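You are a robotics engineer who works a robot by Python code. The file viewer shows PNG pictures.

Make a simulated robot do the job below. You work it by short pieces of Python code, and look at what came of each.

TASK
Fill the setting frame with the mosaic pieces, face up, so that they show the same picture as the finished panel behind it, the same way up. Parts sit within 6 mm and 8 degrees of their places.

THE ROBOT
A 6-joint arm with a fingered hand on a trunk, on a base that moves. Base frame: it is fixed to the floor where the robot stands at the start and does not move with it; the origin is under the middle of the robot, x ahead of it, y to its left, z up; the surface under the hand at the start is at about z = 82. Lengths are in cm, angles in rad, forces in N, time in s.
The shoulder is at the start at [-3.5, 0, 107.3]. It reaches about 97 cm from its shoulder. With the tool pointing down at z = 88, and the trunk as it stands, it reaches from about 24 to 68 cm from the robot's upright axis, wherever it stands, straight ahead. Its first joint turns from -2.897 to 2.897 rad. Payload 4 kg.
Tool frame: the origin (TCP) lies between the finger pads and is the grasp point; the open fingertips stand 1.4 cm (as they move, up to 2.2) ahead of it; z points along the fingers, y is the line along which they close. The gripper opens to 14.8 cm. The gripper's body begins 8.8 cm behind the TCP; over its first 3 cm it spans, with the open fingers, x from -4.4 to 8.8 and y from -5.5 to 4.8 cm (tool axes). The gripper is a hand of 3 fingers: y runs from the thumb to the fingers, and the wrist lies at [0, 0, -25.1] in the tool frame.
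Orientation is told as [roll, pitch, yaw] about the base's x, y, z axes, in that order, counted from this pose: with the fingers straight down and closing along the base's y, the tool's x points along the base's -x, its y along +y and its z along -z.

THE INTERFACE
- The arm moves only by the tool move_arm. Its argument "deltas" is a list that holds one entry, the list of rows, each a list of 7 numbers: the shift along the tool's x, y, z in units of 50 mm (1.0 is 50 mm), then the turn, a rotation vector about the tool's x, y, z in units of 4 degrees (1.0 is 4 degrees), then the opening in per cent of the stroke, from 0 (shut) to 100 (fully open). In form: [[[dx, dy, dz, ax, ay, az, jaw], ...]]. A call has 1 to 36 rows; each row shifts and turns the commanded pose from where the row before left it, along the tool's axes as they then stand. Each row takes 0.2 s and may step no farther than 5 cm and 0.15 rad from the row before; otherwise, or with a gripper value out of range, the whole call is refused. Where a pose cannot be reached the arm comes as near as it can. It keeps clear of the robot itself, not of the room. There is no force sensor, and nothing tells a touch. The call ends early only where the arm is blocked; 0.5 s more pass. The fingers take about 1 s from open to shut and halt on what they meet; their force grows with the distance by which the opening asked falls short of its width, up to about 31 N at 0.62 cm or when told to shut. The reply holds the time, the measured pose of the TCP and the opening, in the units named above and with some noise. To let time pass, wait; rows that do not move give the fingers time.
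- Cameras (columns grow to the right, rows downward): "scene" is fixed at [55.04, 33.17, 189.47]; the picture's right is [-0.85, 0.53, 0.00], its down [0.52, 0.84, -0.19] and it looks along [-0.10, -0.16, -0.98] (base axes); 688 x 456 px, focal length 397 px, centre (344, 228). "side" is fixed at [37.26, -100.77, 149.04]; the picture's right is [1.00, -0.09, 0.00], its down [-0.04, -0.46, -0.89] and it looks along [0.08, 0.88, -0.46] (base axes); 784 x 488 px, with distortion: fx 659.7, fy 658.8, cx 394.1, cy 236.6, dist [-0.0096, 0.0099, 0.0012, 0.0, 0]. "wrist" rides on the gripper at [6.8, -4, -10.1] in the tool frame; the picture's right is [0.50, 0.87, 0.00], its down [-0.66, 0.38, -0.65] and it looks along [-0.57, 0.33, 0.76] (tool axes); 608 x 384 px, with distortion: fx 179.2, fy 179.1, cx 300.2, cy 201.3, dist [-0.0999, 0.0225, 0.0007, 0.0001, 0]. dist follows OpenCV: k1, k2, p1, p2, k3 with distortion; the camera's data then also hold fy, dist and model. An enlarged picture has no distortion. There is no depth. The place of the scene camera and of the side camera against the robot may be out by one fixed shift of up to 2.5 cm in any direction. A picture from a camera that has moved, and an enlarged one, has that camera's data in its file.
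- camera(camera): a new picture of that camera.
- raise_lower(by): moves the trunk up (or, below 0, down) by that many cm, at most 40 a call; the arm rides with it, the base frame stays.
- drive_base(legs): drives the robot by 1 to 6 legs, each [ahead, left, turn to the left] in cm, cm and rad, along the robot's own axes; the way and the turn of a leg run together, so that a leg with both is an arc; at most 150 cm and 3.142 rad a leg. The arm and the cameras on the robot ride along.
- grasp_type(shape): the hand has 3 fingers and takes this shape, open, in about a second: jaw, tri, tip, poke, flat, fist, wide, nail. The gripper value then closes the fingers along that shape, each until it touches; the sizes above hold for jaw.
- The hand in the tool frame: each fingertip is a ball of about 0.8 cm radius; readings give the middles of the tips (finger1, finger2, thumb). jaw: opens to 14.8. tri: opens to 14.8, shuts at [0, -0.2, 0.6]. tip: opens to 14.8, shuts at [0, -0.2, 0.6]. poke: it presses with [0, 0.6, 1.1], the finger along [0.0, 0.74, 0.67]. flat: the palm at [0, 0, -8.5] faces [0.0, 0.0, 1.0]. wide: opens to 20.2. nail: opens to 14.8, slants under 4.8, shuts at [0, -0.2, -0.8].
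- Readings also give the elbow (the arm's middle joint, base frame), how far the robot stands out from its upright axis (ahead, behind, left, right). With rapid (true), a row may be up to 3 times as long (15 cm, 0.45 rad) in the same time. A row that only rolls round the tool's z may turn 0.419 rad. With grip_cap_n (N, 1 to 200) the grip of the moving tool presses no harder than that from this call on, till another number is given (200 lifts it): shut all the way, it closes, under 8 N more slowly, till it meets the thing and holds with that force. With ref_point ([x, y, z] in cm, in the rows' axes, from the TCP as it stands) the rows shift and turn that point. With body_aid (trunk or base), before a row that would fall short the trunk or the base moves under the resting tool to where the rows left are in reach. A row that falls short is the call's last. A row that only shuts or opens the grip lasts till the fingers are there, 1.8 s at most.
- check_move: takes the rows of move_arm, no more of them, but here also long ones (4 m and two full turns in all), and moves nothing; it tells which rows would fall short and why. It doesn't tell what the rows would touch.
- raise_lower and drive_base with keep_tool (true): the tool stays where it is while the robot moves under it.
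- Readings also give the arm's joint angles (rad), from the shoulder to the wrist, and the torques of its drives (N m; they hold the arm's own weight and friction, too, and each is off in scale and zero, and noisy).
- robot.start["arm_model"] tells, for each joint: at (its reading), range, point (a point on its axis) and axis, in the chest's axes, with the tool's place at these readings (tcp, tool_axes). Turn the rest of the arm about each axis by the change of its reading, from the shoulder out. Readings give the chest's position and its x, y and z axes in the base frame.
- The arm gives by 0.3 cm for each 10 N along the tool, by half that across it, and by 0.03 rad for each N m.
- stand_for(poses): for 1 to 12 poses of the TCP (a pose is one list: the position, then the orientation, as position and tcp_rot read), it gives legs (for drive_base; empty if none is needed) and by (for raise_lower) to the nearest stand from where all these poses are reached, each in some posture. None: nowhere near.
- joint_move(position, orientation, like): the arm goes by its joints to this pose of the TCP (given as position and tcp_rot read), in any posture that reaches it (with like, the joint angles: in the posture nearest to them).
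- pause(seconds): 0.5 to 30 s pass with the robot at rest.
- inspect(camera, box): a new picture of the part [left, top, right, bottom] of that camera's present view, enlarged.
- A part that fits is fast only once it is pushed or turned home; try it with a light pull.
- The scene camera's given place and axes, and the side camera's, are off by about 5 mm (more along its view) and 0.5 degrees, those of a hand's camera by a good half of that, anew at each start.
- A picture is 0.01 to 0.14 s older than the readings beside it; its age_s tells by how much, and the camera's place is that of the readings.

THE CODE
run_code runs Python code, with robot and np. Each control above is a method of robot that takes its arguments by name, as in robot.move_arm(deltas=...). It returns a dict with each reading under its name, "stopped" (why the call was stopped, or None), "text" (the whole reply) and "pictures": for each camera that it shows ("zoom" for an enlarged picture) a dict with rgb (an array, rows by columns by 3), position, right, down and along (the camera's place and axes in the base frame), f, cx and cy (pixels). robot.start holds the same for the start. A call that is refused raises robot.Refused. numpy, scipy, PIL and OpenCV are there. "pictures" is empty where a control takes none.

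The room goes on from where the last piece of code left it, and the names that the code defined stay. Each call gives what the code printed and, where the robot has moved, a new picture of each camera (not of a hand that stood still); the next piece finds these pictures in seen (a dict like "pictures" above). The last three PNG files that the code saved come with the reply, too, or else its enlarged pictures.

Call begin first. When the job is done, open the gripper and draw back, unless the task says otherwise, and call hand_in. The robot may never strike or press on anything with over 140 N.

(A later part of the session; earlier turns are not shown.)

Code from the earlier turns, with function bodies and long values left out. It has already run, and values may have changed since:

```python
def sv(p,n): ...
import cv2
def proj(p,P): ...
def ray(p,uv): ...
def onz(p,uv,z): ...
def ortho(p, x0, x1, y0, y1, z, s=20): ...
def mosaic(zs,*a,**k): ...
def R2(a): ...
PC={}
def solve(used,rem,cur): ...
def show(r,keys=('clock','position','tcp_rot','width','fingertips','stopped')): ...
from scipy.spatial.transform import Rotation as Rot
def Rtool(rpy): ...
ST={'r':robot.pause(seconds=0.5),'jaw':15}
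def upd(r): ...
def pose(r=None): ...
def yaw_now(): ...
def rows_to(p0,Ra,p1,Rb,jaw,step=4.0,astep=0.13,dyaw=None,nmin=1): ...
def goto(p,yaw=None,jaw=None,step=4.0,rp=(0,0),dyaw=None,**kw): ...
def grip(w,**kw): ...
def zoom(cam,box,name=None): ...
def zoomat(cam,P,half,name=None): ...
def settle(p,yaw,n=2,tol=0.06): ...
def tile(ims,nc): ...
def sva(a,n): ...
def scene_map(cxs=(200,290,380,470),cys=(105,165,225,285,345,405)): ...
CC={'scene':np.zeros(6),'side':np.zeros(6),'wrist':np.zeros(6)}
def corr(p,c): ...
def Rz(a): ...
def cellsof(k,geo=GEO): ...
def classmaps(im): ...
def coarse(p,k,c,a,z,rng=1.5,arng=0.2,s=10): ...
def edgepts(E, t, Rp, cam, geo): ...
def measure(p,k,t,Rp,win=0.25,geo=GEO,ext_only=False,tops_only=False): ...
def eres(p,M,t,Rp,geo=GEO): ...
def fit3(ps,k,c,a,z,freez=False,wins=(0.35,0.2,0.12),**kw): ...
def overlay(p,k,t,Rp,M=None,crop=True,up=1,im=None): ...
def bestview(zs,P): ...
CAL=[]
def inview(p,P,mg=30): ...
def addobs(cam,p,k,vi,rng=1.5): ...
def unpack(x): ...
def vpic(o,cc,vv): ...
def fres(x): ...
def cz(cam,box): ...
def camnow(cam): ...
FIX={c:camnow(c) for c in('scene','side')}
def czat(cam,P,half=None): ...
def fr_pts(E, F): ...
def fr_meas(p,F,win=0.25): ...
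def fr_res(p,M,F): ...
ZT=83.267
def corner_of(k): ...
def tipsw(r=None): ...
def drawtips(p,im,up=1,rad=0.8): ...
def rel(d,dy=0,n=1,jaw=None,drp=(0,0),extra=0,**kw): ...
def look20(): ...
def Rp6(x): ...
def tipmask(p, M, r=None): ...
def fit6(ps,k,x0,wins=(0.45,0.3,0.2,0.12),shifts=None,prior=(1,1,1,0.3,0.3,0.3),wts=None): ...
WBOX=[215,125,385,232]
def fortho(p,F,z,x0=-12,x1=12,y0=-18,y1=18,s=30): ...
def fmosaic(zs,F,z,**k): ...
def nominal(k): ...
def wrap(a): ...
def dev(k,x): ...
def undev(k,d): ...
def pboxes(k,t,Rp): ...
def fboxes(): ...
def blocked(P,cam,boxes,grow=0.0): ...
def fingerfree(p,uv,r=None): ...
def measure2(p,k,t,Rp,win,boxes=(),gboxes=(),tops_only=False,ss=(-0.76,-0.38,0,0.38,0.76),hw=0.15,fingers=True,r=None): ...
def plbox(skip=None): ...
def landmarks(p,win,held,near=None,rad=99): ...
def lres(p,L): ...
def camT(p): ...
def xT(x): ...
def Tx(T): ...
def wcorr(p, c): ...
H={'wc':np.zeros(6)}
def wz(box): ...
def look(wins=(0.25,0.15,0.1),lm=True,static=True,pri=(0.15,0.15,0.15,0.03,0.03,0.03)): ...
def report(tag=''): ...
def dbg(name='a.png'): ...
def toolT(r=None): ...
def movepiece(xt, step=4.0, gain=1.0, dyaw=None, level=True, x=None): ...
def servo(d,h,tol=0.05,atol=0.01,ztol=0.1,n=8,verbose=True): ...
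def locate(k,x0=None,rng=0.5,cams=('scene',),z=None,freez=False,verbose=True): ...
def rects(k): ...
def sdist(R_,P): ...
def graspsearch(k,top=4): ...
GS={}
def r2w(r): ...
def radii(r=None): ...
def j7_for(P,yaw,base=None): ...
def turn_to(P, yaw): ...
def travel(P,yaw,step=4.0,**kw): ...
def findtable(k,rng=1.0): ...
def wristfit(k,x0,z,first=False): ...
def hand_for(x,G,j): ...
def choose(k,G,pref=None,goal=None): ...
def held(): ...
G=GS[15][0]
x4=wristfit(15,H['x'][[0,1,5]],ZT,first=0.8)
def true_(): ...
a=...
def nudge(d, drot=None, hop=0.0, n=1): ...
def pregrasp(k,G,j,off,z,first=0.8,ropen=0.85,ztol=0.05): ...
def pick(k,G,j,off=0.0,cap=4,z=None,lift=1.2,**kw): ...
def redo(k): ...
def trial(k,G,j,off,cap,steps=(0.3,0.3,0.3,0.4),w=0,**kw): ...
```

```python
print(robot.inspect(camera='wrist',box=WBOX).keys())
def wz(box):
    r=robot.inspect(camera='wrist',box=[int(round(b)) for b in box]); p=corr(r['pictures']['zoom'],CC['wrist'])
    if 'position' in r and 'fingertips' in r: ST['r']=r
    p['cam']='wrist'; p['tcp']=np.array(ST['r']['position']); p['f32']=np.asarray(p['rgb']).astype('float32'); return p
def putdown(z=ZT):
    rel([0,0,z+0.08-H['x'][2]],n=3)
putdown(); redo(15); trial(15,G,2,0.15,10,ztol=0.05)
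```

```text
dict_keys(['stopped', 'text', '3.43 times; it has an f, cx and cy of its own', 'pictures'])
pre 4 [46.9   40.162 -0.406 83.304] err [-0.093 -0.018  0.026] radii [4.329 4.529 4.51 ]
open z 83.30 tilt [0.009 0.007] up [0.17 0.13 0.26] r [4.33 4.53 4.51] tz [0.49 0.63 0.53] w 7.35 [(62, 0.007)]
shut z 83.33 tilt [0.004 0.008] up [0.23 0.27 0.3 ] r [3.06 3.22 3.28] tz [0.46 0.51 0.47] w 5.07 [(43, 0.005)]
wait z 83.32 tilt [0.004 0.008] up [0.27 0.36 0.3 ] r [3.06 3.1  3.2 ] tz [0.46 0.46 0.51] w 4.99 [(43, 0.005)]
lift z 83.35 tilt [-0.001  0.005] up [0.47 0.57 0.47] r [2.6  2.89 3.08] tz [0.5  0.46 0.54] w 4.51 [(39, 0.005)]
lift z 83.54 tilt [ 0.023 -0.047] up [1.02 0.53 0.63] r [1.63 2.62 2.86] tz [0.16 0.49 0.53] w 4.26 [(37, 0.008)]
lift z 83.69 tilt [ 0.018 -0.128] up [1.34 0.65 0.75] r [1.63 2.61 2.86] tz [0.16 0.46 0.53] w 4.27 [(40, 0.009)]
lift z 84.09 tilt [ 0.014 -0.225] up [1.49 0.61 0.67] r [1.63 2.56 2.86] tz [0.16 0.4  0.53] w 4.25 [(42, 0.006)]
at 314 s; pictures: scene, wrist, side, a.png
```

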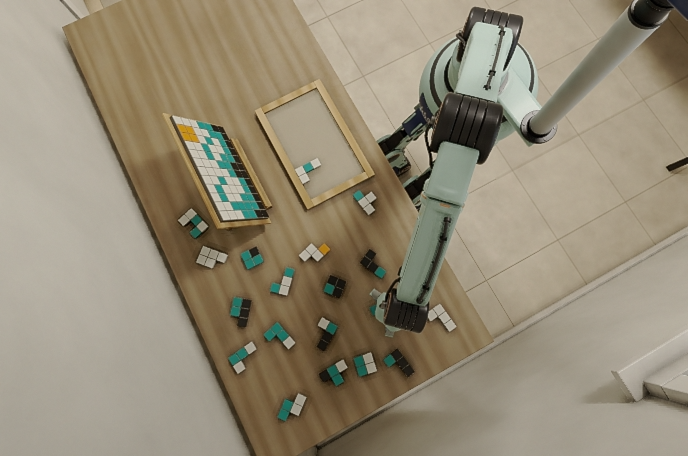

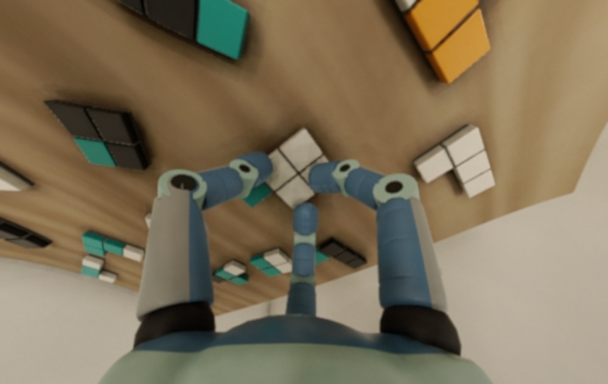

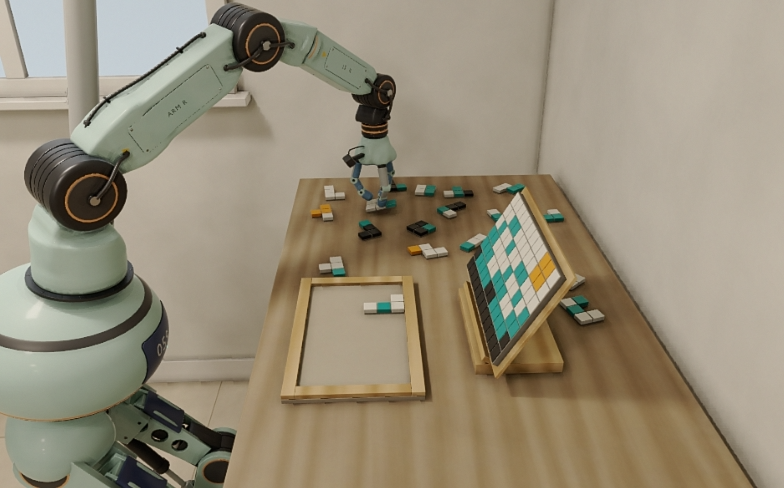

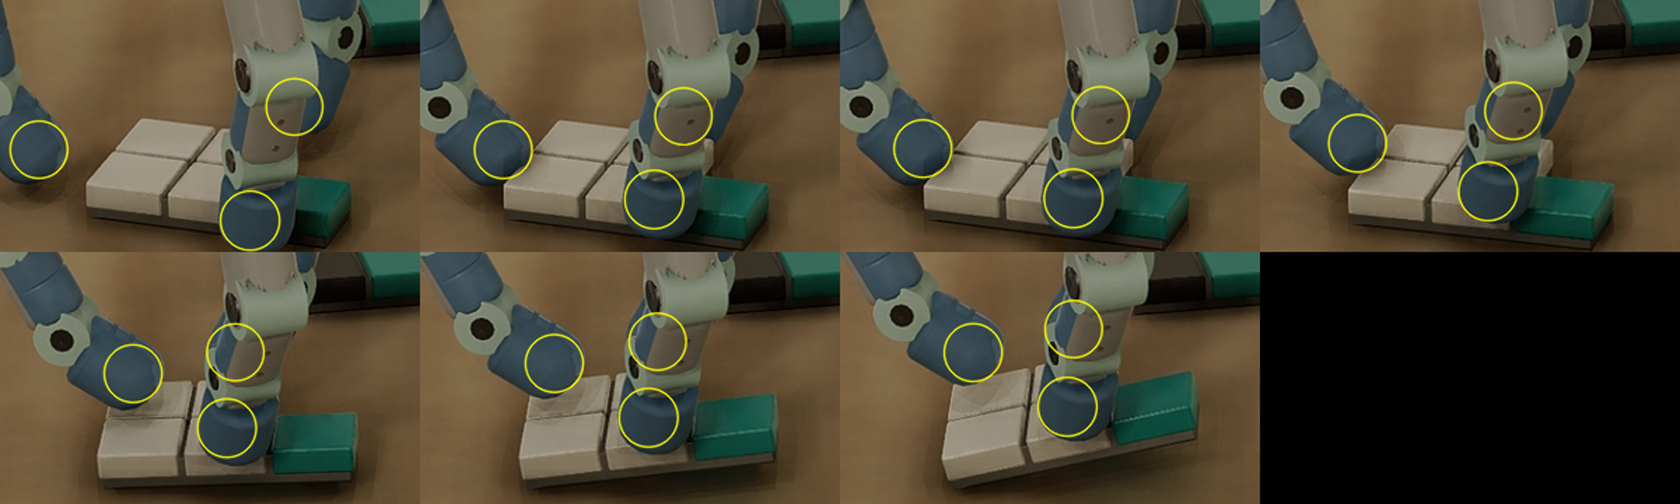

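```python
rel([0,0,-0.7],n=3); H['x'][5]+=0.0; print(redo(15))
def pick(k,G,j,off=-0.17,cap=8,z=None,lift=1.2,static=True,**kw):
    z=ZT if z is None else z; kw.setdefault('ztol',0.07)
    if pregrasp(k,G,j,off,z,**kw) is None: return False
    grip(0,grip_cap_n=cap); upd(robot.pause(seconds=1.5))
    look(wins=(0.4,0.25,0.15,0.1),lm=False,static=False,pri=(0.3,0.3,0.05,0.01,0.01,0.1)); r0=radii()
    rel([0,0,lift],n=4,extra=2); look(wins=(0.3,0.2,0.1),lm=False,static=static,pri=(0.2,0.2,0.2,0.05,0.05,0.05)); held()
    return np.abs(radii()-r0).max()<0.3 and H['up'].max()<0.3
def release(extra=0.55):
    grip(r2w(radii().max()+extra))
for t in range(3):
    ok=pick(15,G,2,lift=1.3,static=False,cap=8)
    if not ok: break
    xh=H['x'].copy()
    if t>=1: grip(0,grip_cap_n=2.5); upd(robot.pause(seconds=1.5)); look(lm=False,static=False); print(' soft',H['x']-xh,radii()); xh=H['x'].copy()
    release(0.7); upd(robot.pause(seconds=0.5)); x4=wristfit(15,xh[[0,1,5]],ZT,first=0.6); print('LAND',x4[:3]-xh[[0,1,5]],x4[3],'from',xh[2]-x4[3],radii())
    PC[15]['c']=x4[:2]; PC[15]['a']=x4[2]
sva(overlay(H['wf'][0],15,x4[[0,1,3]],Rz(x4[2]),H['wf'][1]),'a.png')
```

```text
[47.058 39.144 -0.117 83.207]
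pre 10 [46.982 39.166 -0.12  83.182] err [ 0.077 -0.115  0.038] radii [4.453 4.514 4.42 ]
held [47.16  39.367 84.684 -0.     0.018 -0.101] tips over top [-0.471 -0.53  -0.436] radii [3.214 3.667 3.19 ] slip [ 0.009  0.009  0.006 -0.002  0.004 -0.009] [(49, 0.006)]
LAND [0.364 0.004 0.012] 83.29890240706963 from 1.3850881320626058 [4.303 4.303 4.46 ]
pre 6 [47.58  39.263 -0.088 83.141] err [-0.113 -0.158  0.029] radii [4.328 4.391 4.46 ]
held [47.682 39.27  84.439 -0.002  0.018 -0.066] tips over top [-0.184 -0.223 -0.181] radii [3.133 3.446 3.45 ] slip [ 0.019  0.001 -0.004 -0.002  0.004 -0.005] [(49, 0.005)]
 soft [ 0.025 -0.03   0.104  0.016 -0.029  0.017] [3.255 3.507 3.52 ]
LAND [ 0.332  0.068 -0.011] 83.31484378891092 from 1.2285392659829597 [4.212 4.139 4.21 ]
pre 4 [48.107 39.308 -0.061 83.281] err [-0.112  0.008  0.019] radii [4.367 4.4   4.39 ]
held [47.958 39.282 84.58   0.009  0.012 -0.041] tips over top [-0.203 -0.249 -0.173] radii [3.254 3.308 3.44 ] slip [ 0.005 -0.002 -0.002  0.002  0.004 -0.   ] [(47, 0.007)]
 soft [-0.011  0.042 -0.053 -0.016  0.006 -0.002] [3.404 3.516 3.44 ]
LAND [0.322 0.057 0.007] 83.25724274150241 from 1.27058987069438 [4.185 4.275 4.17 ]
at 355 s; pictures: scene, wrist, side, a.png
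```

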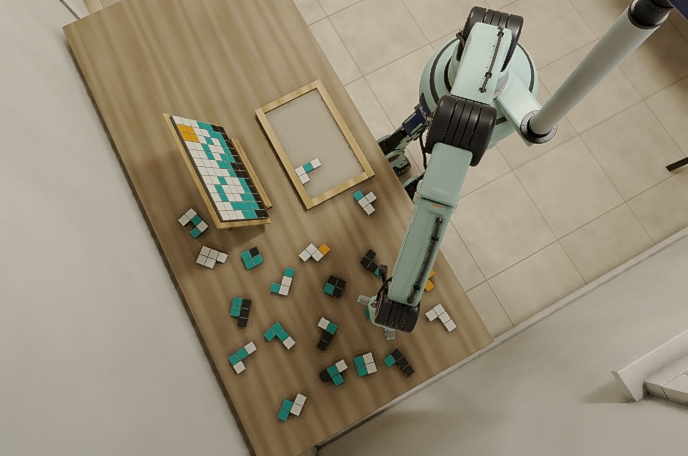

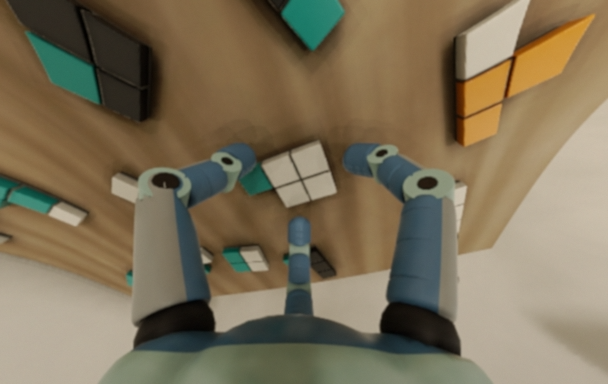

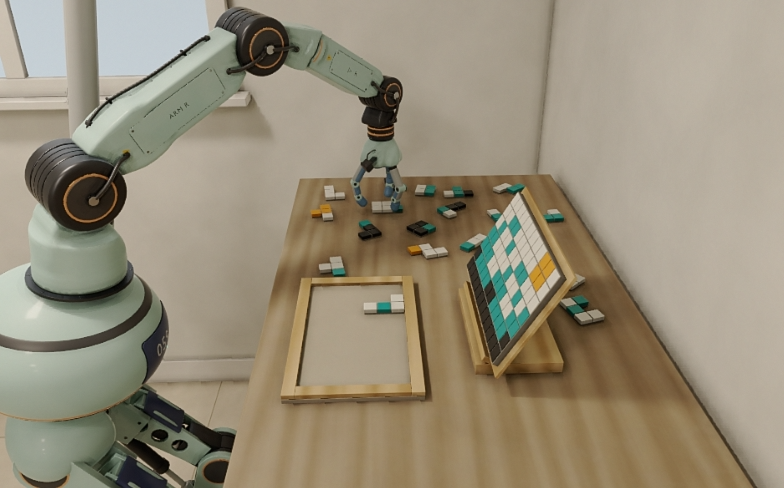

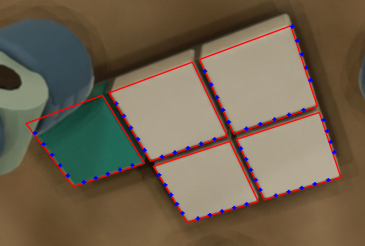

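```python
def upcam():
    # height of the tips over the piece top, from the wrist picture alone (free of reading noise)
    Tc=np.eye(4); Tc[:3,:3]=np.array([[0.5,-0.6551,-0.5664],[0.866,0.3782,0.327],[0,-0.654,0.7565]]) if 'TC' not in H else H['TC'][:3,:3]; Tc[:3,3]=[6.8,-4,-10.1] if 'TC' not in H else H['TC'][:3,3]
    Tp=Tc@H['T']; return (np.array(ST['r']['fingertips'])-Tp[:3,3])@Tp[:3,2]
Ts=[np.linalg.inv(toolT(r))@camT(corr(z,CC['wrist'])) for k,r,z,_ in CAL]
TC=np.eye(4); TC[:3,:3]=Rot.from_matrix([t[:3,:3] for t in Ts]).mean().as_matrix(); TC[:3,3]=np.mean([t[:3,3] for t in Ts],0); H['TC']=TC
print(TC,np.std([t[:3,3] for t in Ts],0))
def trial2(k,G,j,off,cap,wait=2.5):
    x4=pregrasp(k,G,j,off,ZT,ztol=0.05)
    if x4 is None: return
    def snap(tag):
        look(wins=(0.4,0.25,0.15,0.1),lm=False,static=False,pri=(0.3,0.3,0.3,0.05,0.05,0.1)); x=H['x']
        print('  ',tag,'z %.2f'%x[2],'tilt',x[3:5],'up',upcam().round(2),'r',radii().round(2),'tz',np.array(ST['r']['fingertips'])[:,2],H['q'])
    snap('open'); grip(0,grip_cap_n=cap); snap('shut'); upd(robot.pause(seconds=wait)); snap('wait')
    for s in (0.3,0.4): rel([0,0,s],extra=2); snap('lift')
    for s in (0.1,-0.1,0.1,-0.1): rel([s,0,0],extra=2)
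    snap('jiggle'); rel([0,0,-0.65],n=2); redo(k)
for off,cap in ((0.15,2),(0.05,4),(0.0,8)):
    print(off,cap); trial2(15,G,2,off,cap)
sva(H['wf'][0]['rgb'][::3,::3],'a.png')
```

```text
[[  0.502  -0.653  -0.567   6.619]
 [  0.865   0.381   0.328  -3.754]
 [  0.002  -0.655   0.756 -10.015]
 [  0.      0.      0.      1.   ]] [0.09  0.065 0.073]
0.15 2
pre 5 [48.279 39.389 -0.036 83.231] err [-0.056  0.146  0.029] radii [4.4  4.39 4.4 ]
   open z 83.22 tilt [0.005 0.01 ] up [0.11 0.15 0.17] r [4.4  4.39 4.4 ] tz [0.55 0.55 0.58] [(61, 0.007)]
   shut z 83.24 tilt [0.001 0.009] up [0.17 0.11 0.22] r [3.2  3.59 3.36] tz [0.55 0.64 0.55] [(47, 0.005)]
   wait z 83.23 tilt [0.001 0.009] up [0.23 0.15 0.15] r [3.2  3.43 3.2 ] tz [0.47 0.59 0.6 ] [(45, 0.005)]
   lift z 83.35 tilt [-0.003  0.007] up [0.51 0.39 0.43] r [3.04 3.17 3.05] tz [0.47 0.64 0.59] [(40, 0.004)]
   lift z 83.28 tilt [-0.006  0.006] up [0.71 0.78 0.75] r [2.55 2.66 2.28] tz [0.62 0.58 0.59] [(27, 0.002)]
   jiggle z 83.08 tilt [-0.001  0.013] up [0.74 0.85 0.77] r [0.87 0.94 0.47] tz [0.68 0.59 0.67] [(11, 0.001)]
0.05 4
pre 7 [48.324 39.586  0.002 83.298] err [0.146 0.084 0.002] radii [4.513 4.535 4.55 ]
   open z 83.29 tilt [0.004 0.01 ] up [0.01 0.1  0.1 ] r [4.51 4.53 4.55] tz [0.58 0.53 0.58] [(63, 0.009)]
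   shut z 83.31 tilt [-0.001  0.009] up [0.06 0.09 0.12] r [3.24 3.53 3.24] tz [0.53 0.54 0.52] [(47, 0.006)]
   wait z 83.31 tilt [-0.001  0.009] up [0.07 0.1  0.19] r [3.24 3.53 3.08] tz [0.53 0.54 0.46] [(47, 0.005)]
   lift z 83.28 tilt [-0.003  0.007] up [0.47 0.55 0.52] r [2.79 3.18 2.81] tz [0.5  0.46 0.48] [(40, 0.005)]
   lift z 83.47 tilt [ 0.017 -0.028] up [0.73 0.6  0.66] r [2.58 3.12 2.81] tz [0.5  0.48 0.48] [(37, 0.004)]
   jiggle z 83.44 tilt [ 0.015 -0.018] up [0.7  0.61 0.68] r [2.58 3.12 2.81] tz [0.5  0.48 0.48] [(38, 0.005)]
0.0 8
pre 5 [48.429 39.55   0.067 83.279] err [-0.147 -0.053 -0.039] radii [4.508 4.398 4.45 ]
   open z 83.28 tilt [0.004 0.011] up [-0.11  0.01  0.04] r [4.51 4.4  4.45] tz [0.66 0.58 0.6 ] [(61, 0.008)]
   shut z 83.30 tilt [-0.     0.011] up [-0.05  0.01  0.04] r [3.2  3.46 3.39] tz [0.6  0.58 0.57] [(46, 0.005)]
   wait z 83.17 tilt [-0.001  0.008] up [0.14 0.04 0.06] r [3.13 3.44 3.19] tz [0.48 0.61 0.61] [(45, 0.006)]
   lift z 83.20 tilt [-0.003  0.005] up [0.5  0.48 0.44] r [2.74 2.99 2.99] tz [0.48 0.53 0.57] [(39, 0.005)]
   lift z 83.39 tilt [ 0.025 -0.019] up [0.85 0.67 0.6 ] r [2.02 2.87 2.89] tz [0.3  0.35 0.53] [(37, 0.006)]
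   jiggle z 83.38 tilt [ 0.023 -0.008] up [0.88 0.66 0.6 ] r [1.92 2.87 2.89] tz [0.22 0.35 0.53] [(37, 0.005)]
at 403 s; pictures: scene, wrist, side, a.png
```

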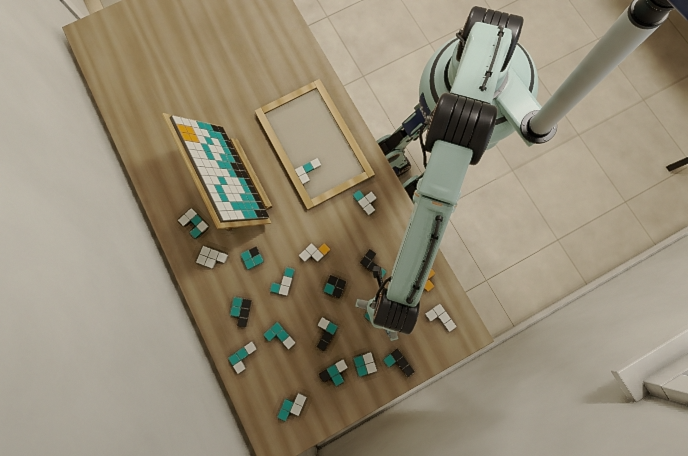

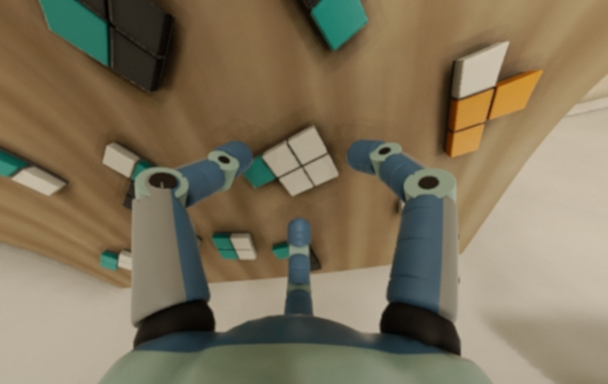

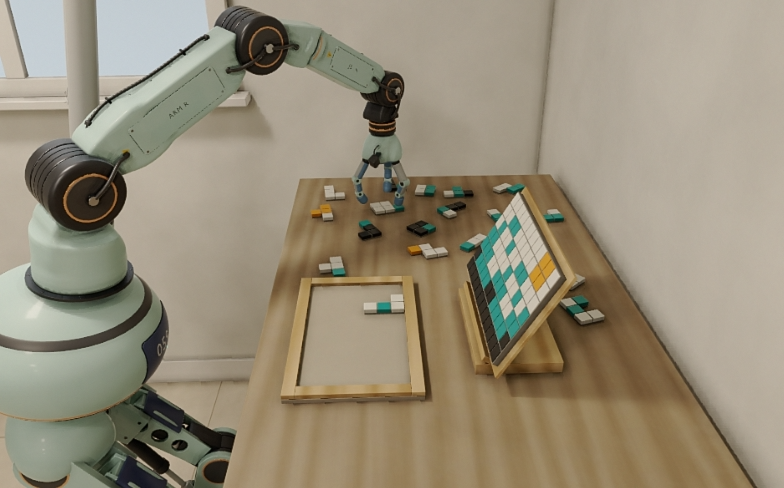

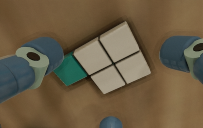

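```python
goto([40,30,92],yaw_now()); travel([36,-30,95],0.0)
upd(robot.grasp_type(shape='nail')); ims=[]
for w in (60,52,46,42,38,34,30,26,22,18):
    r=grip(w); t=np.array(r['fingertips']); print(w,r['width'],radii().round(2),t[:,2])
    if w in(46,38,30,22):
        p=czat('side',pose()[0]); ims.append(drawtips(p,p['rgb'].astype('uint8').copy())[60:340,142:642])
sva(tile(ims,2),'a.png')
```

```text
60 8.9 [5.23 5.18 5.34] [0.61 0.6  0.6 ]
52 7.72 [4.59 4.63 4.81] [0.61 0.64 0.51]
46 6.81 [3.39 3.35 3.6 ] [0.26 0.26 0.2 ]
42 6.26 [3.84 3.72 3.74] [ 0.09 -0.02  0.08]
38 5.68 [3.41 3.48 3.57] [-0.29 -0.36 -0.31]
34 5.15 [3.24 3.23 3.33] [-0.58 -0.57 -0.58]
30 4.27 [3.04 3.07 3.02] [-0.86 -0.76 -0.86]
26 3.8 [2.61 2.72 2.66] [-0.81 -0.82 -0.74]
22 3.27 [2.16 2.14 2.28] [-0.84 -0.96 -0.94]
18 2.69 [1.87 2.01 2.14] [-0.95 -1.02 -0.92]
at 420 s; pictures: scene, wrist, side, a.png
```

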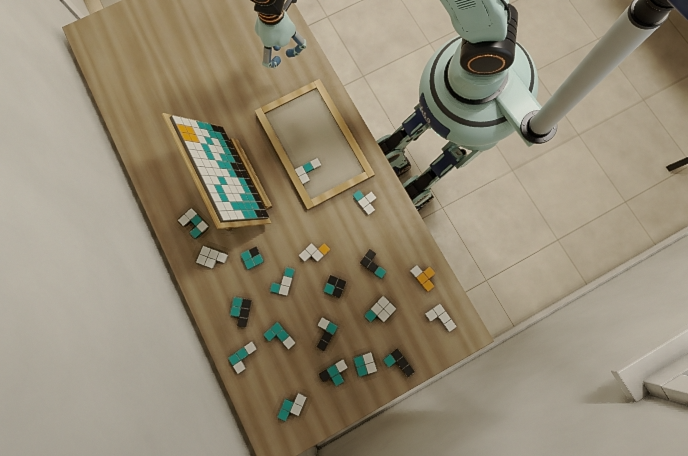

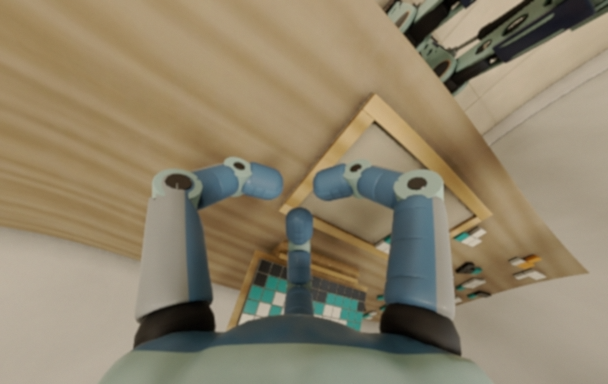

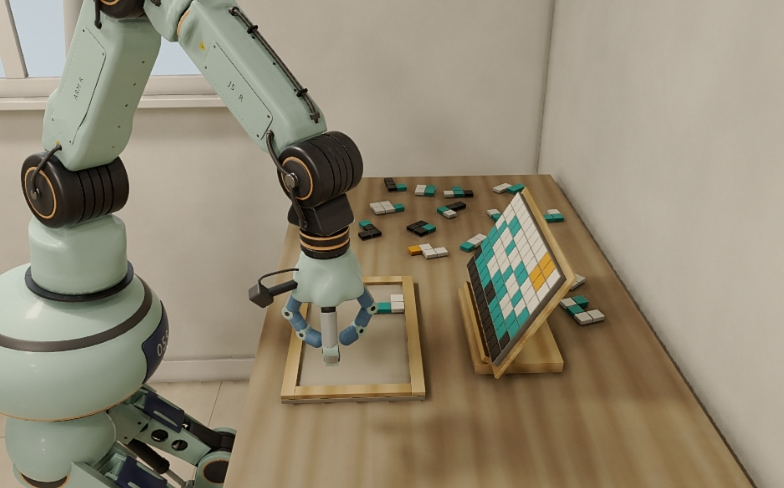

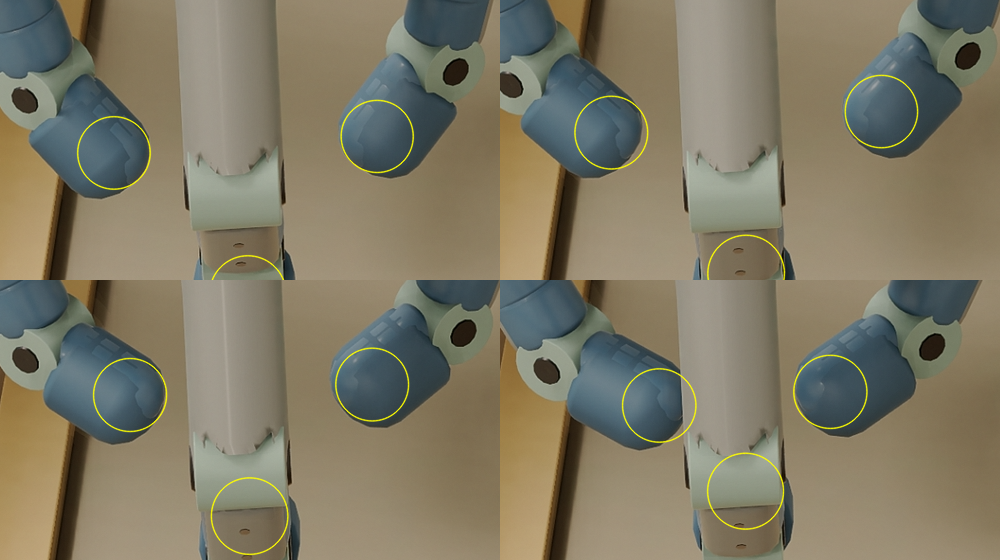

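```python
def pregrasp(k,G,j,off,z,first=0.8,ropen=0.85,ztol=0.05,w=None,tipz=0.56,xytol=0.17):
    x=np.array([*PC[k]['c'],PC[k]['a']]); P,yw=hand_for(x,G,j); ST['jaw']=r2w(max(G[3])+ropen) if w is None else w
    if np.linalg.norm(pose()[0][:2]-P)>1.5 or abs(wrap(yaw_now()-yw))>0.15: travel([*P,z+5.5],yw)
    goto([*P,z+2.3+tipz],yw,step=2)
    x4=wristfit(k,x,z,first=first)
    if x4 is None: return None
    def err(zo):
        Tp=H['TC']@np.linalg.inv(camT(H['wf'][0]))@xT([x4[0],x4[1],x4[3],0,0,x4[2]])   # piece in tool, by the picture alone
        Tt=xT([x4[0],x4[1],x4[3],0,0,x4[2]])@np.linalg.inv(Tp)
        P,yw=hand_for(x4,G,j); return Tt[:3,3]-[*P,x4[3]+zo],wrap(yaw_now()-yw)
    zg=tipz+off; b=None; cnt=0; zo=2.3+tipz
    for i,zn in enumerate([tipz+1.5,tipz+1.4,zg+0.25]+[zg]*16):
        e,ey=err(zo); cnt+=1; b=e if b is None else b+(e-b)/min(cnt,5)
        if zo==zg and np.abs(e[:2]).max()<xytol and abs(e[2])<ztol: break
        rp=np.array(ST['r']['tcp_rot'][:2]); dr=None
        if abs(ey)>0.02 or np.abs(rp).max()>0.012:
            dr=Rot.from_matrix(Rtool([0,0,yaw_now()-ey])@pose()[1].T).as_rotvec()
        want=-b+[0,0,zn-zo]; d=nudge(want,dr,n=1+int(abs(zn-zo)/0.6)); b=b+d-[0,0,zn-zo]; zo=zn
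        x4=wristfit(k,x4[:3],z)
    print('pre',i,x4,'err',e,'radii',radii())
    H['k']=k; H['T']=np.linalg.inv(camT(H['wf'][0]))@xT([x4[0],x4[1],x4[3],0,0,x4[2]]); H['wc']=np.zeros(6); H['G']=(G,j); H['w']=ST['jaw']
    return x4
def redo(k):
    grip(H['w']); rel([0,0,2.2],n=2)
    x4=wristfit(k,H['x'][[0,1,5]],ZT,first=1.0); PC[k]['c']=x4[:2]; PC[k]['a']=x4[2]; return x4
def trial2(k,G,j,off,cap,wait=2.0,down=True,**kw):
    x4=pregrasp(k,G,j,off,ZT,**kw)
    if x4 is None: return
    ims=[]
    def snap(tag):
        look(wins=(0.4,0.25,0.15,0.1),lm=False,static=False,pri=(0.3,0.3,0.3,0.05,0.05,0.1)); x=H['x']
        print('  ',tag,'z %.2f'%x[2],'tilt',x[3:5],'up',upcam().round(2),'r',radii().round(2),'tz',np.array(ST['r']['fingertips'])[:,2],H['q'])
        p=czat('side',[*x4[:2],84]); u,v=proj(p,np.array([*x4[:2],84])).astype(int); ims.append(drawtips(p,p['rgb'].astype('uint8').copy())[max(v-100,0):v+80,u-150:u+150])
    snap('open'); grip(0,grip_cap_n=cap); upd(robot.pause(seconds=wait)); snap('wait')
    for s in (0.3,0.7): rel([0,0,s],extra=2); snap('lift')
    for s in (0.1,-0.1,0.1,-0.1): rel([s,0,0],extra=2)
    snap('jiggle'); sva(cv2.resize(tile(ims,3),None,fx=1.6,fy=1.6,interpolation=cv2.INTER_CUBIC),'a.png')
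    if down: putdown(); redo(k)
goto([36,10,93],0); findtable(18); G18=GS[18][0]; j,o=choose(18,G18); print(j,o)
trial2(18,G18,j,0.25,5,w=32,tipz=-0.85)
```

```text
2 [(0, np.float64(2.32), np.float64(-0.93), np.float64(-2.96), np.float64(-0.73)), (1, np.float64(-1.87), np.float64(1.16), np.float64(1.23), np.float64(-2.83)), (2, np.float64(0.22), np.float64(-3.03), np.float64(-0.87), np.float64(1.36))]
pre 4 [36.18  48.918  0.048 83.25 ] err [-0.102  0.079 -0.049] radii [3.116 3.172 3.18 ]
   open z 83.21 tilt [ 0.006 -0.008] up [0.16 0.16 0.16] r [3.12 3.17 3.18] tz [-0.75 -0.77 -0.77] [(35, 0.002)]
   wait z 83.20 tilt [ 0.006 -0.001] up [0.22 0.24 0.21] r [2.08 2.22 2.21] tz [-0.78 -0.79 -0.77] [(23, 0.002)]
   lift z 83.25 tilt [0.007 0.004] up [0.24 0.27 0.24] r [2.08 2.22 2.21] tz [-0.78 -0.79 -0.77] [(22, 0.001)]
   lift z 84.11 tilt [ 0.001 -0.001] up [0.15 0.18 0.13] r [2.08 2.22 2.21] tz [-0.78 -0.79 -0.77] [(26, 0.005)]
   jiggle z 84.12 tilt [-0.  0.] up [0.15 0.18 0.12] r [2.08 2.22 2.21] tz [-0.78 -0.79 -0.77] [(26, 0.005)]
at 439 s; pictures: scene, wrist, side, a.png
```

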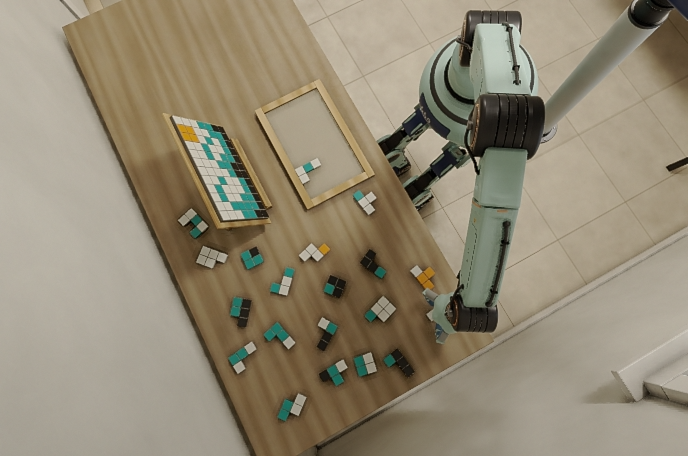

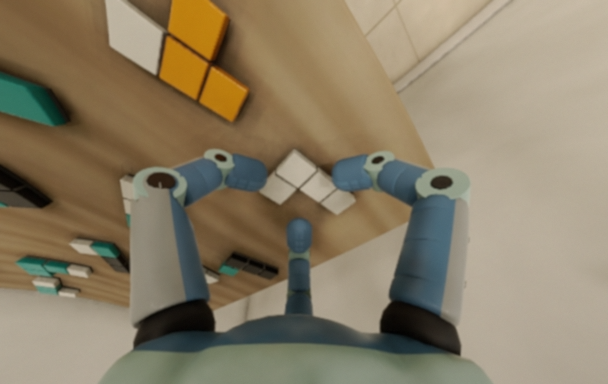

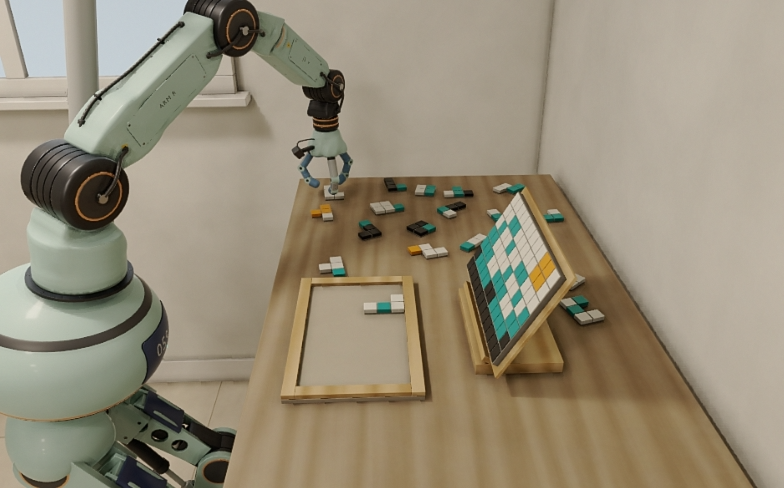

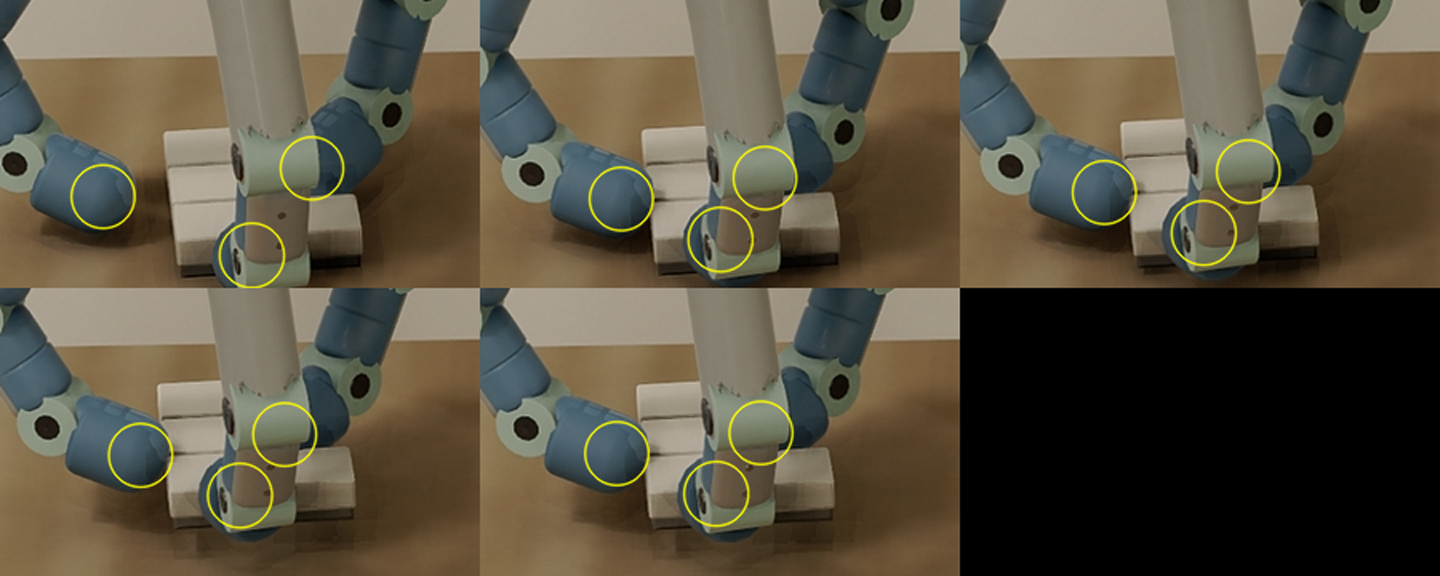

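```python
trial2(18,G18,j,0.5,5,w=32,tipz=-0.85); import shutil; shutil.copy('a.png','b.png')
goto([36,45,89],yaw_now()); PC[15]['c']=PC[15]['c']; print(findtable(15))
trial2(15,G,2,0.35,5,w=44,tipz=-0.5)
```

```text
pre 4 [35.853 48.901  0.036 83.125] err [-0.068 -0.055  0.03 ] radii [3.213 3.118 3.19 ]
   open z 83.10 tilt [ 0.002 -0.007] up [0.55 0.5  0.5 ] r [3.21 3.12 3.19] tz [-0.82 -0.82 -0.79] [(40, 0.004)]
   wait z 83.17 tilt [-0.006  0.002] up [0.34 0.5  0.39] r [1.94 2.13 2.27] tz [-0.7  -0.85 -0.76] [(30, 0.006)]
   lift z 83.40 tilt [-0.006  0.002] up [0.37 0.44 0.41] r [1.94 2.22 2.27] tz [-0.7  -0.76 -0.76] [(30, 0.005)]
   lift z 84.11 tilt [-0.031  0.019] up [0.38 0.47 0.39] r [1.97 2.22 2.2 ] tz [-0.75 -0.76 -0.81] [(31, 0.005)]
   jiggle z 84.27 tilt [ 0.008 -0.014] up [0.35 0.37 0.47] r [1.94 2.24 2.16] tz [-0.66 -0.76 -0.8 ] [(31, 0.005)]
True
pre 4 [48.253 39.124  0.236 83.156] err [-0.013 -0.062  0.022] radii [4.077 4.019 3.94 ]
   open z 83.15 tilt [0.   0.01] up [-0.35 -0.23 -0.21] r [4.08 4.02 3.94] tz [0.17 0.12 0.12] [(56, 0.008)]
   wait z 83.34 tilt [0.007 0.002] up [0.59 0.52 0.57] r [0.78 0.68 0.78] tz [-0.77 -0.7  -0.75] [(2, 0.007)]
   lift z 83.48 tilt [ 0.009 -0.01 ] up [0.73 0.65 0.7 ] r [0.78 0.68 0.78] tz [-0.77 -0.7  -0.75] [(4, 0.002)]
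   lift z 84.19 tilt [ 0.008 -0.004] up [0.75 0.67 0.73] r [0.78 0.68 0.78] tz [-0.77 -0.7  -0.75] [(5, 0.088)]
   jiggle z 83.58 tilt [ 0.027 -0.034] up [1.49 1.37 1.43] r [0.78 0.68 0.78] tz [-0.77 -0.7  -0.75] [(6, 0.002)]
at 470 s; pictures: scene, wrist, side, b.png, a.png
```

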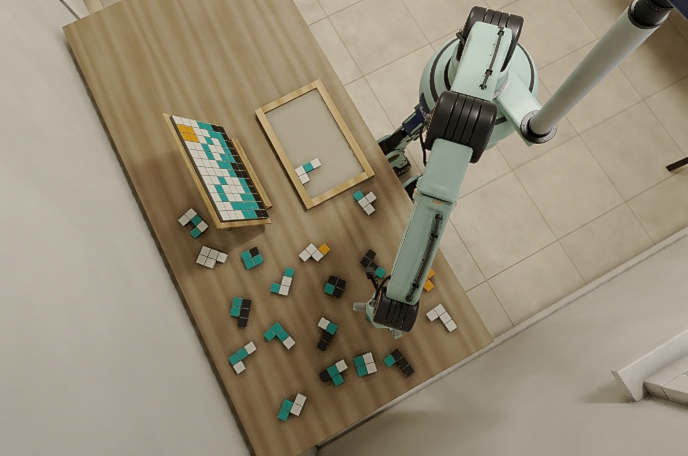

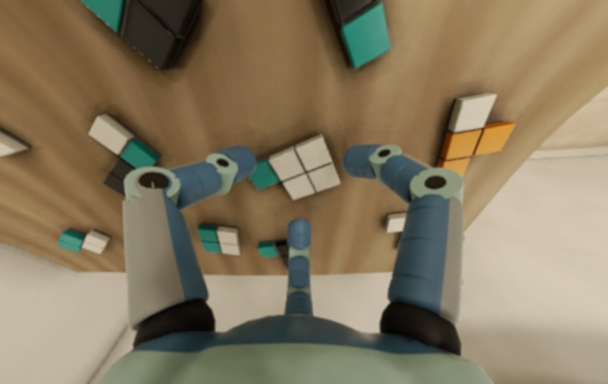

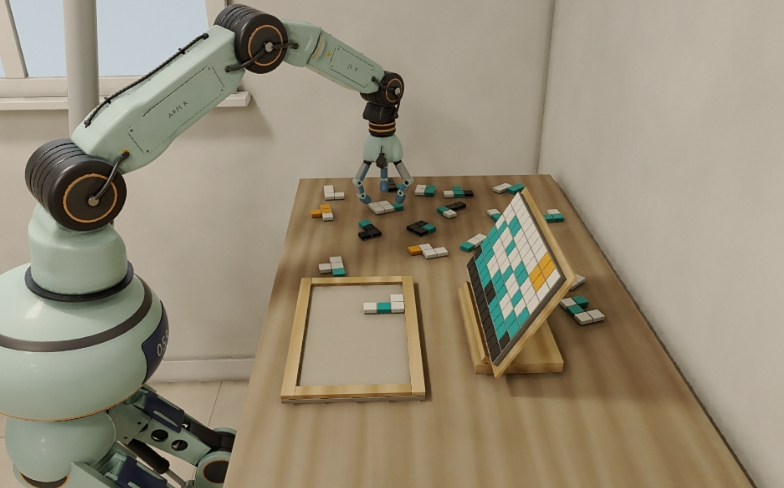

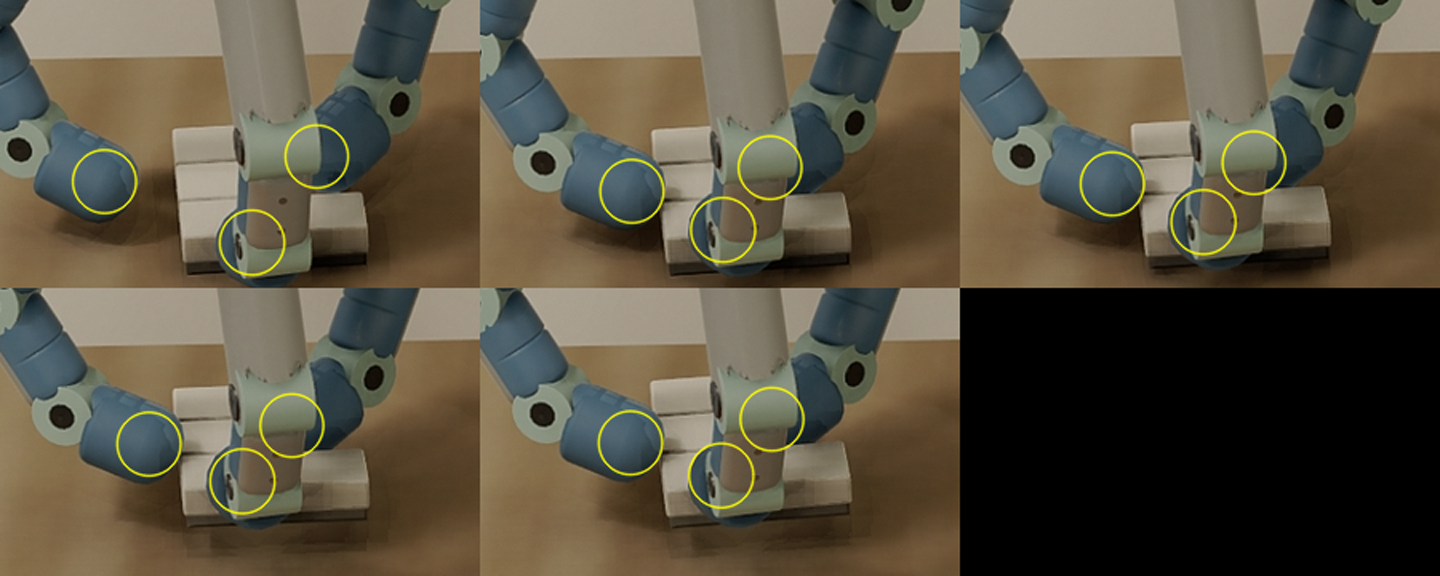

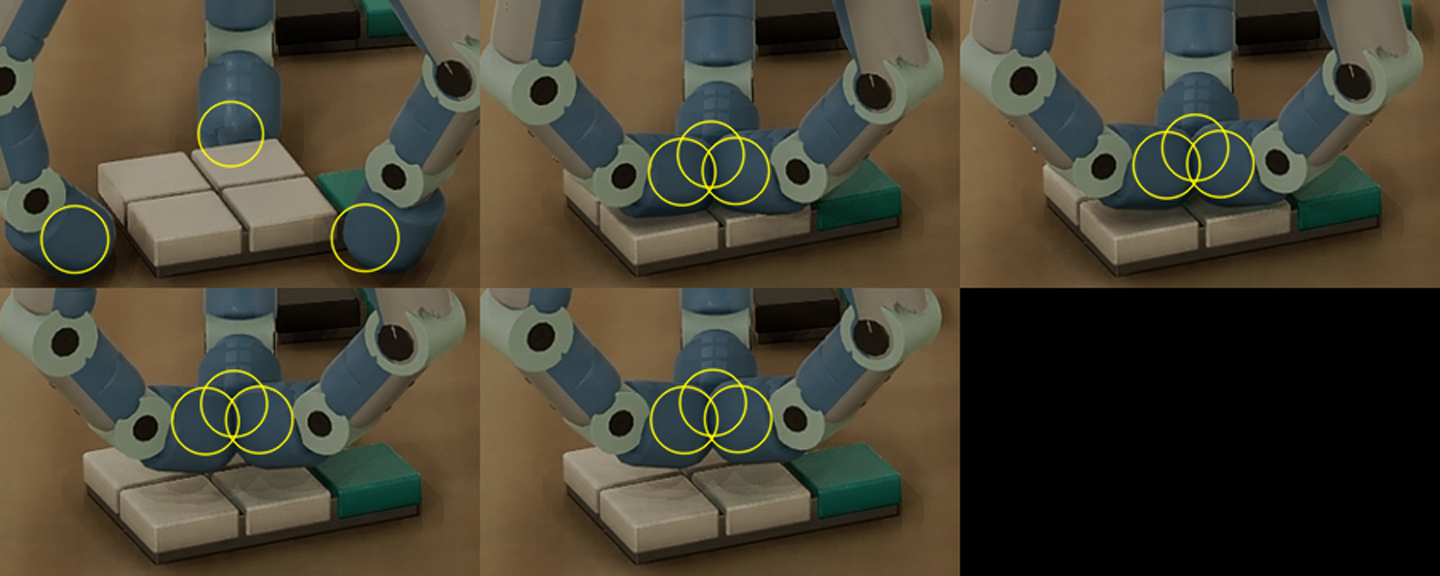

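```python
def trial3(k,G,j,up,cap,down=True):
    x4=pregrasp(k,G,j,-0.1,ZT,w=47,tipz=0.33,ztol=0.09)
    ims=[]
    def snap(tag):
        look(wins=(0.4,0.25,0.15,0.1),lm=False,static=False,pri=(0.3,0.3,0.3,0.05,0.05,0.1)); x=H['x']
        print('  ',tag,'z %.2f'%x[2],'tilt',x[3:5],'up',upcam().round(2),'r',radii().round(2),'tz',np.array(ST['r']['fingertips'])[:,2],H['q'])
        p=czat('side',[*x4[:2],84]); u,v=proj(p,np.array([*x4[:2],84])).astype(int); ims.append(drawtips(p,p['rgb'].astype('uint8').copy())[max(v-100,0):v+80,u-150:u+150])
    snap('open'); grip(41,grip_cap_n=cap); snap('41')
    tz=np.array(ST['r']['fingertips'])[:,2].mean(); dz=up-(upcam().mean()+tz+0.55); print('dz',dz)
    rel([0,0,dz],extra=1); snap('low'); grip(0,grip_cap_n=cap); upd(robot.pause(seconds=2)); snap('wait')
    for s in (0.3,0.7): rel([0,0,s],extra=2); snap('lift')
    for s in (0.1,-0.1,0.1,-0.1): rel([s,0,0],extra=2)
    snap('jiggle'); sva(cv2.resize(tile(ims,4),None,fx=1.4,fy=1.4,interpolation=cv2.INTER_CUBIC),'a.png')
    if down: putdown(); redo(k)
trial3(15,G,2,0.15,5)
```

```text
pre 4 [48.122 39.428  0.317 83.163] err [ 0.014 -0.004  0.063] radii [4.212 4.236 4.32 ]
   open z 83.16 tilt [-0.    0.01] up [-0.16 -0.15 -0.1 ] r [4.21 4.24 4.32] tz [0.43 0.43 0.44] [(61, 0.009)]
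   41 z 83.16 tilt [-0.003  0.01 ] up [0.22 0.24 0.41] r [3.39 3.47 3.52] tz [ 0.06  0.06 -0.07] [(51, 0.008)]
dz -0.7035569497235469
   low z 83.28 tilt [-0.001  0.011] up [-0.38 -0.28 -0.24] r [3.8  3.83 3.8 ] tz [-0.01 -0.1  -0.09] [(55, 0.009)]
   wait z 83.31 tilt [0.024 0.018] up [0.54 0.38 0.24] r [2.78 3.23 3.46] tz [-0.92 -0.84 -0.51] [(47, 0.007)]
   lift z 83.47 tilt [0.033 0.034] up [0.5  0.37 0.19] r [2.7  3.23 3.52] tz [-0.89 -0.84 -0.37] [(48, 0.007)]
   lift z 84.17 tilt [0.031 0.036] up [0.5  0.38 0.19] r [2.7  3.23 3.52] tz [-0.89 -0.84 -0.37] [(49, 0.008)]
   jiggle z 83.87 tilt [ 0.131 -0.11 ] up [1.41 0.3  0.26] r [2.5  3.2  3.52] tz [-1.05 -0.77 -0.37] [(49, 0.008)]
at 487 s; pictures: scene, wrist, side, a.png
```

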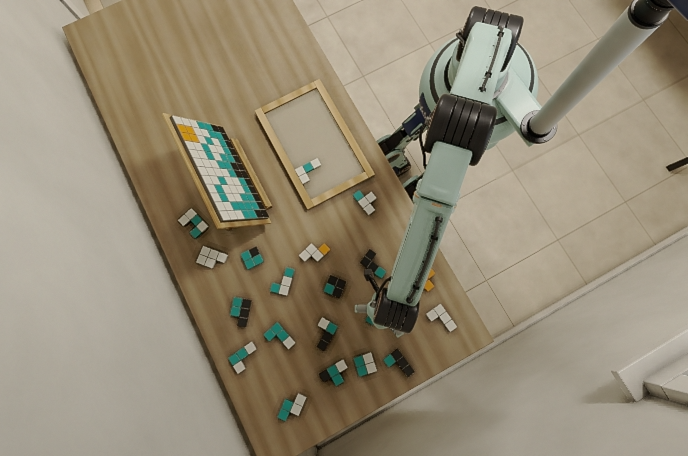

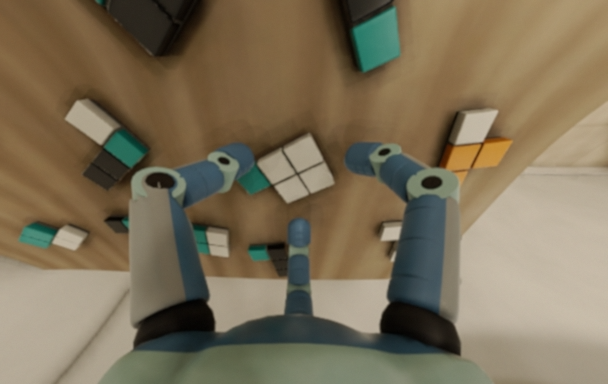

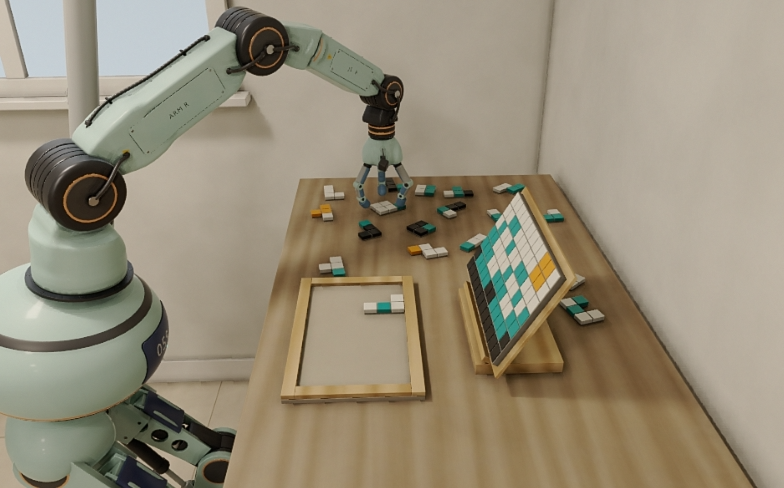

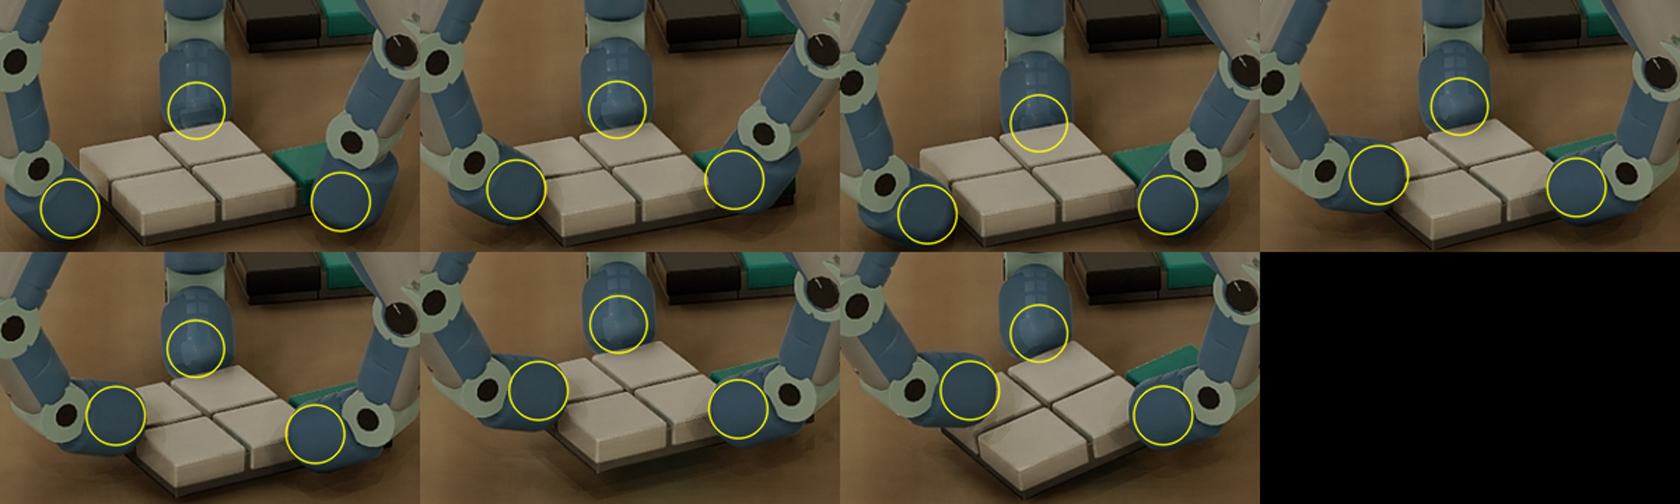

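```python
goto([45,36,92],yaw_now()); upd(robot.grasp_type(shape='jaw')); ST['jaw']=40; travel([42,18,95],-0.5)
def chk(P,yaw=None):
    p0,Ra=pose(); d=Ra.T@(np.array(P)-p0)/5
    r=robot.check_move(deltas=[[[float(d[0]),float(d[1]),float(d[2]),0,0,0,ST['jaw']]]]); return r['text']
for P in ([62,10,83],[66,10,83],[68,10,83],[70,10,83],[84.5,30,83]): print(P,chk(P)); print()
print(onz(FIX['scene'],[[494,341],[293,0]],82.25))
zoom('side',[0,200,330,488],'a.png')
```

```text
[62, 10, 83] every row is in reach
fingertips at the last pose, as now bent (base frame): [[60.1, 13.1, 82.5], [65.8, 10.1, 82.4], [60.3, 6.8, 82.4]]

[66, 10, 83] every row is in reach
fingertips at the last pose, as now bent (base frame): [[64.1, 13.1, 82.5], [69.8, 10.1, 82.4], [64.3, 6.8, 82.3]]

[68, 10, 83] every row is in reach
fingertips at the last pose, as now bent (base frame): [[66.1, 13.1, 82.5], [71.8, 10.1, 82.4], [66.3, 6.8, 82.3]]

[70, 10, 83] would fall short: row 1 (row 1: the arm is stretched; short by 2.2 cm and 0.0 rad; no clear posture reaches the last pose from here; it does with the base 10.0 cm ahead and 0.0 to the left; it does with the tool turned by [0.157, -0.506, 0.0] rad about the base axes; with body_aid the robot looks for a place from which the rows are in reach)
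fingertips at the last pose, as now bent (base frame): [[68.1, 13.1, 82.5], [73.8, 10.1, 82.4], [68.3, 6.8, 82.3]]

[84.5, 30, 83] would fall short: row 1 (row 1: the arm is stretched; short by 21.6 cm and 0.0 rad; no clear posture reaches the last pose from here; it does with the base 30.0 cm ahead and 0.0 to the left; with body_aid the robot looks for a place from which the rows are in reach)
fingertips at the last pose, as now bent (base frame): [[82.6, 33.1, 82.3], [88.3, 30.1, 82.3], [82.8, 26.8, 82.2]]

[[ 27.874  60.989  82.25 ]
 [ 20.673 -53.298  82.25 ]]
at 491 s; pictures: scene, wrist, side, a.png
```

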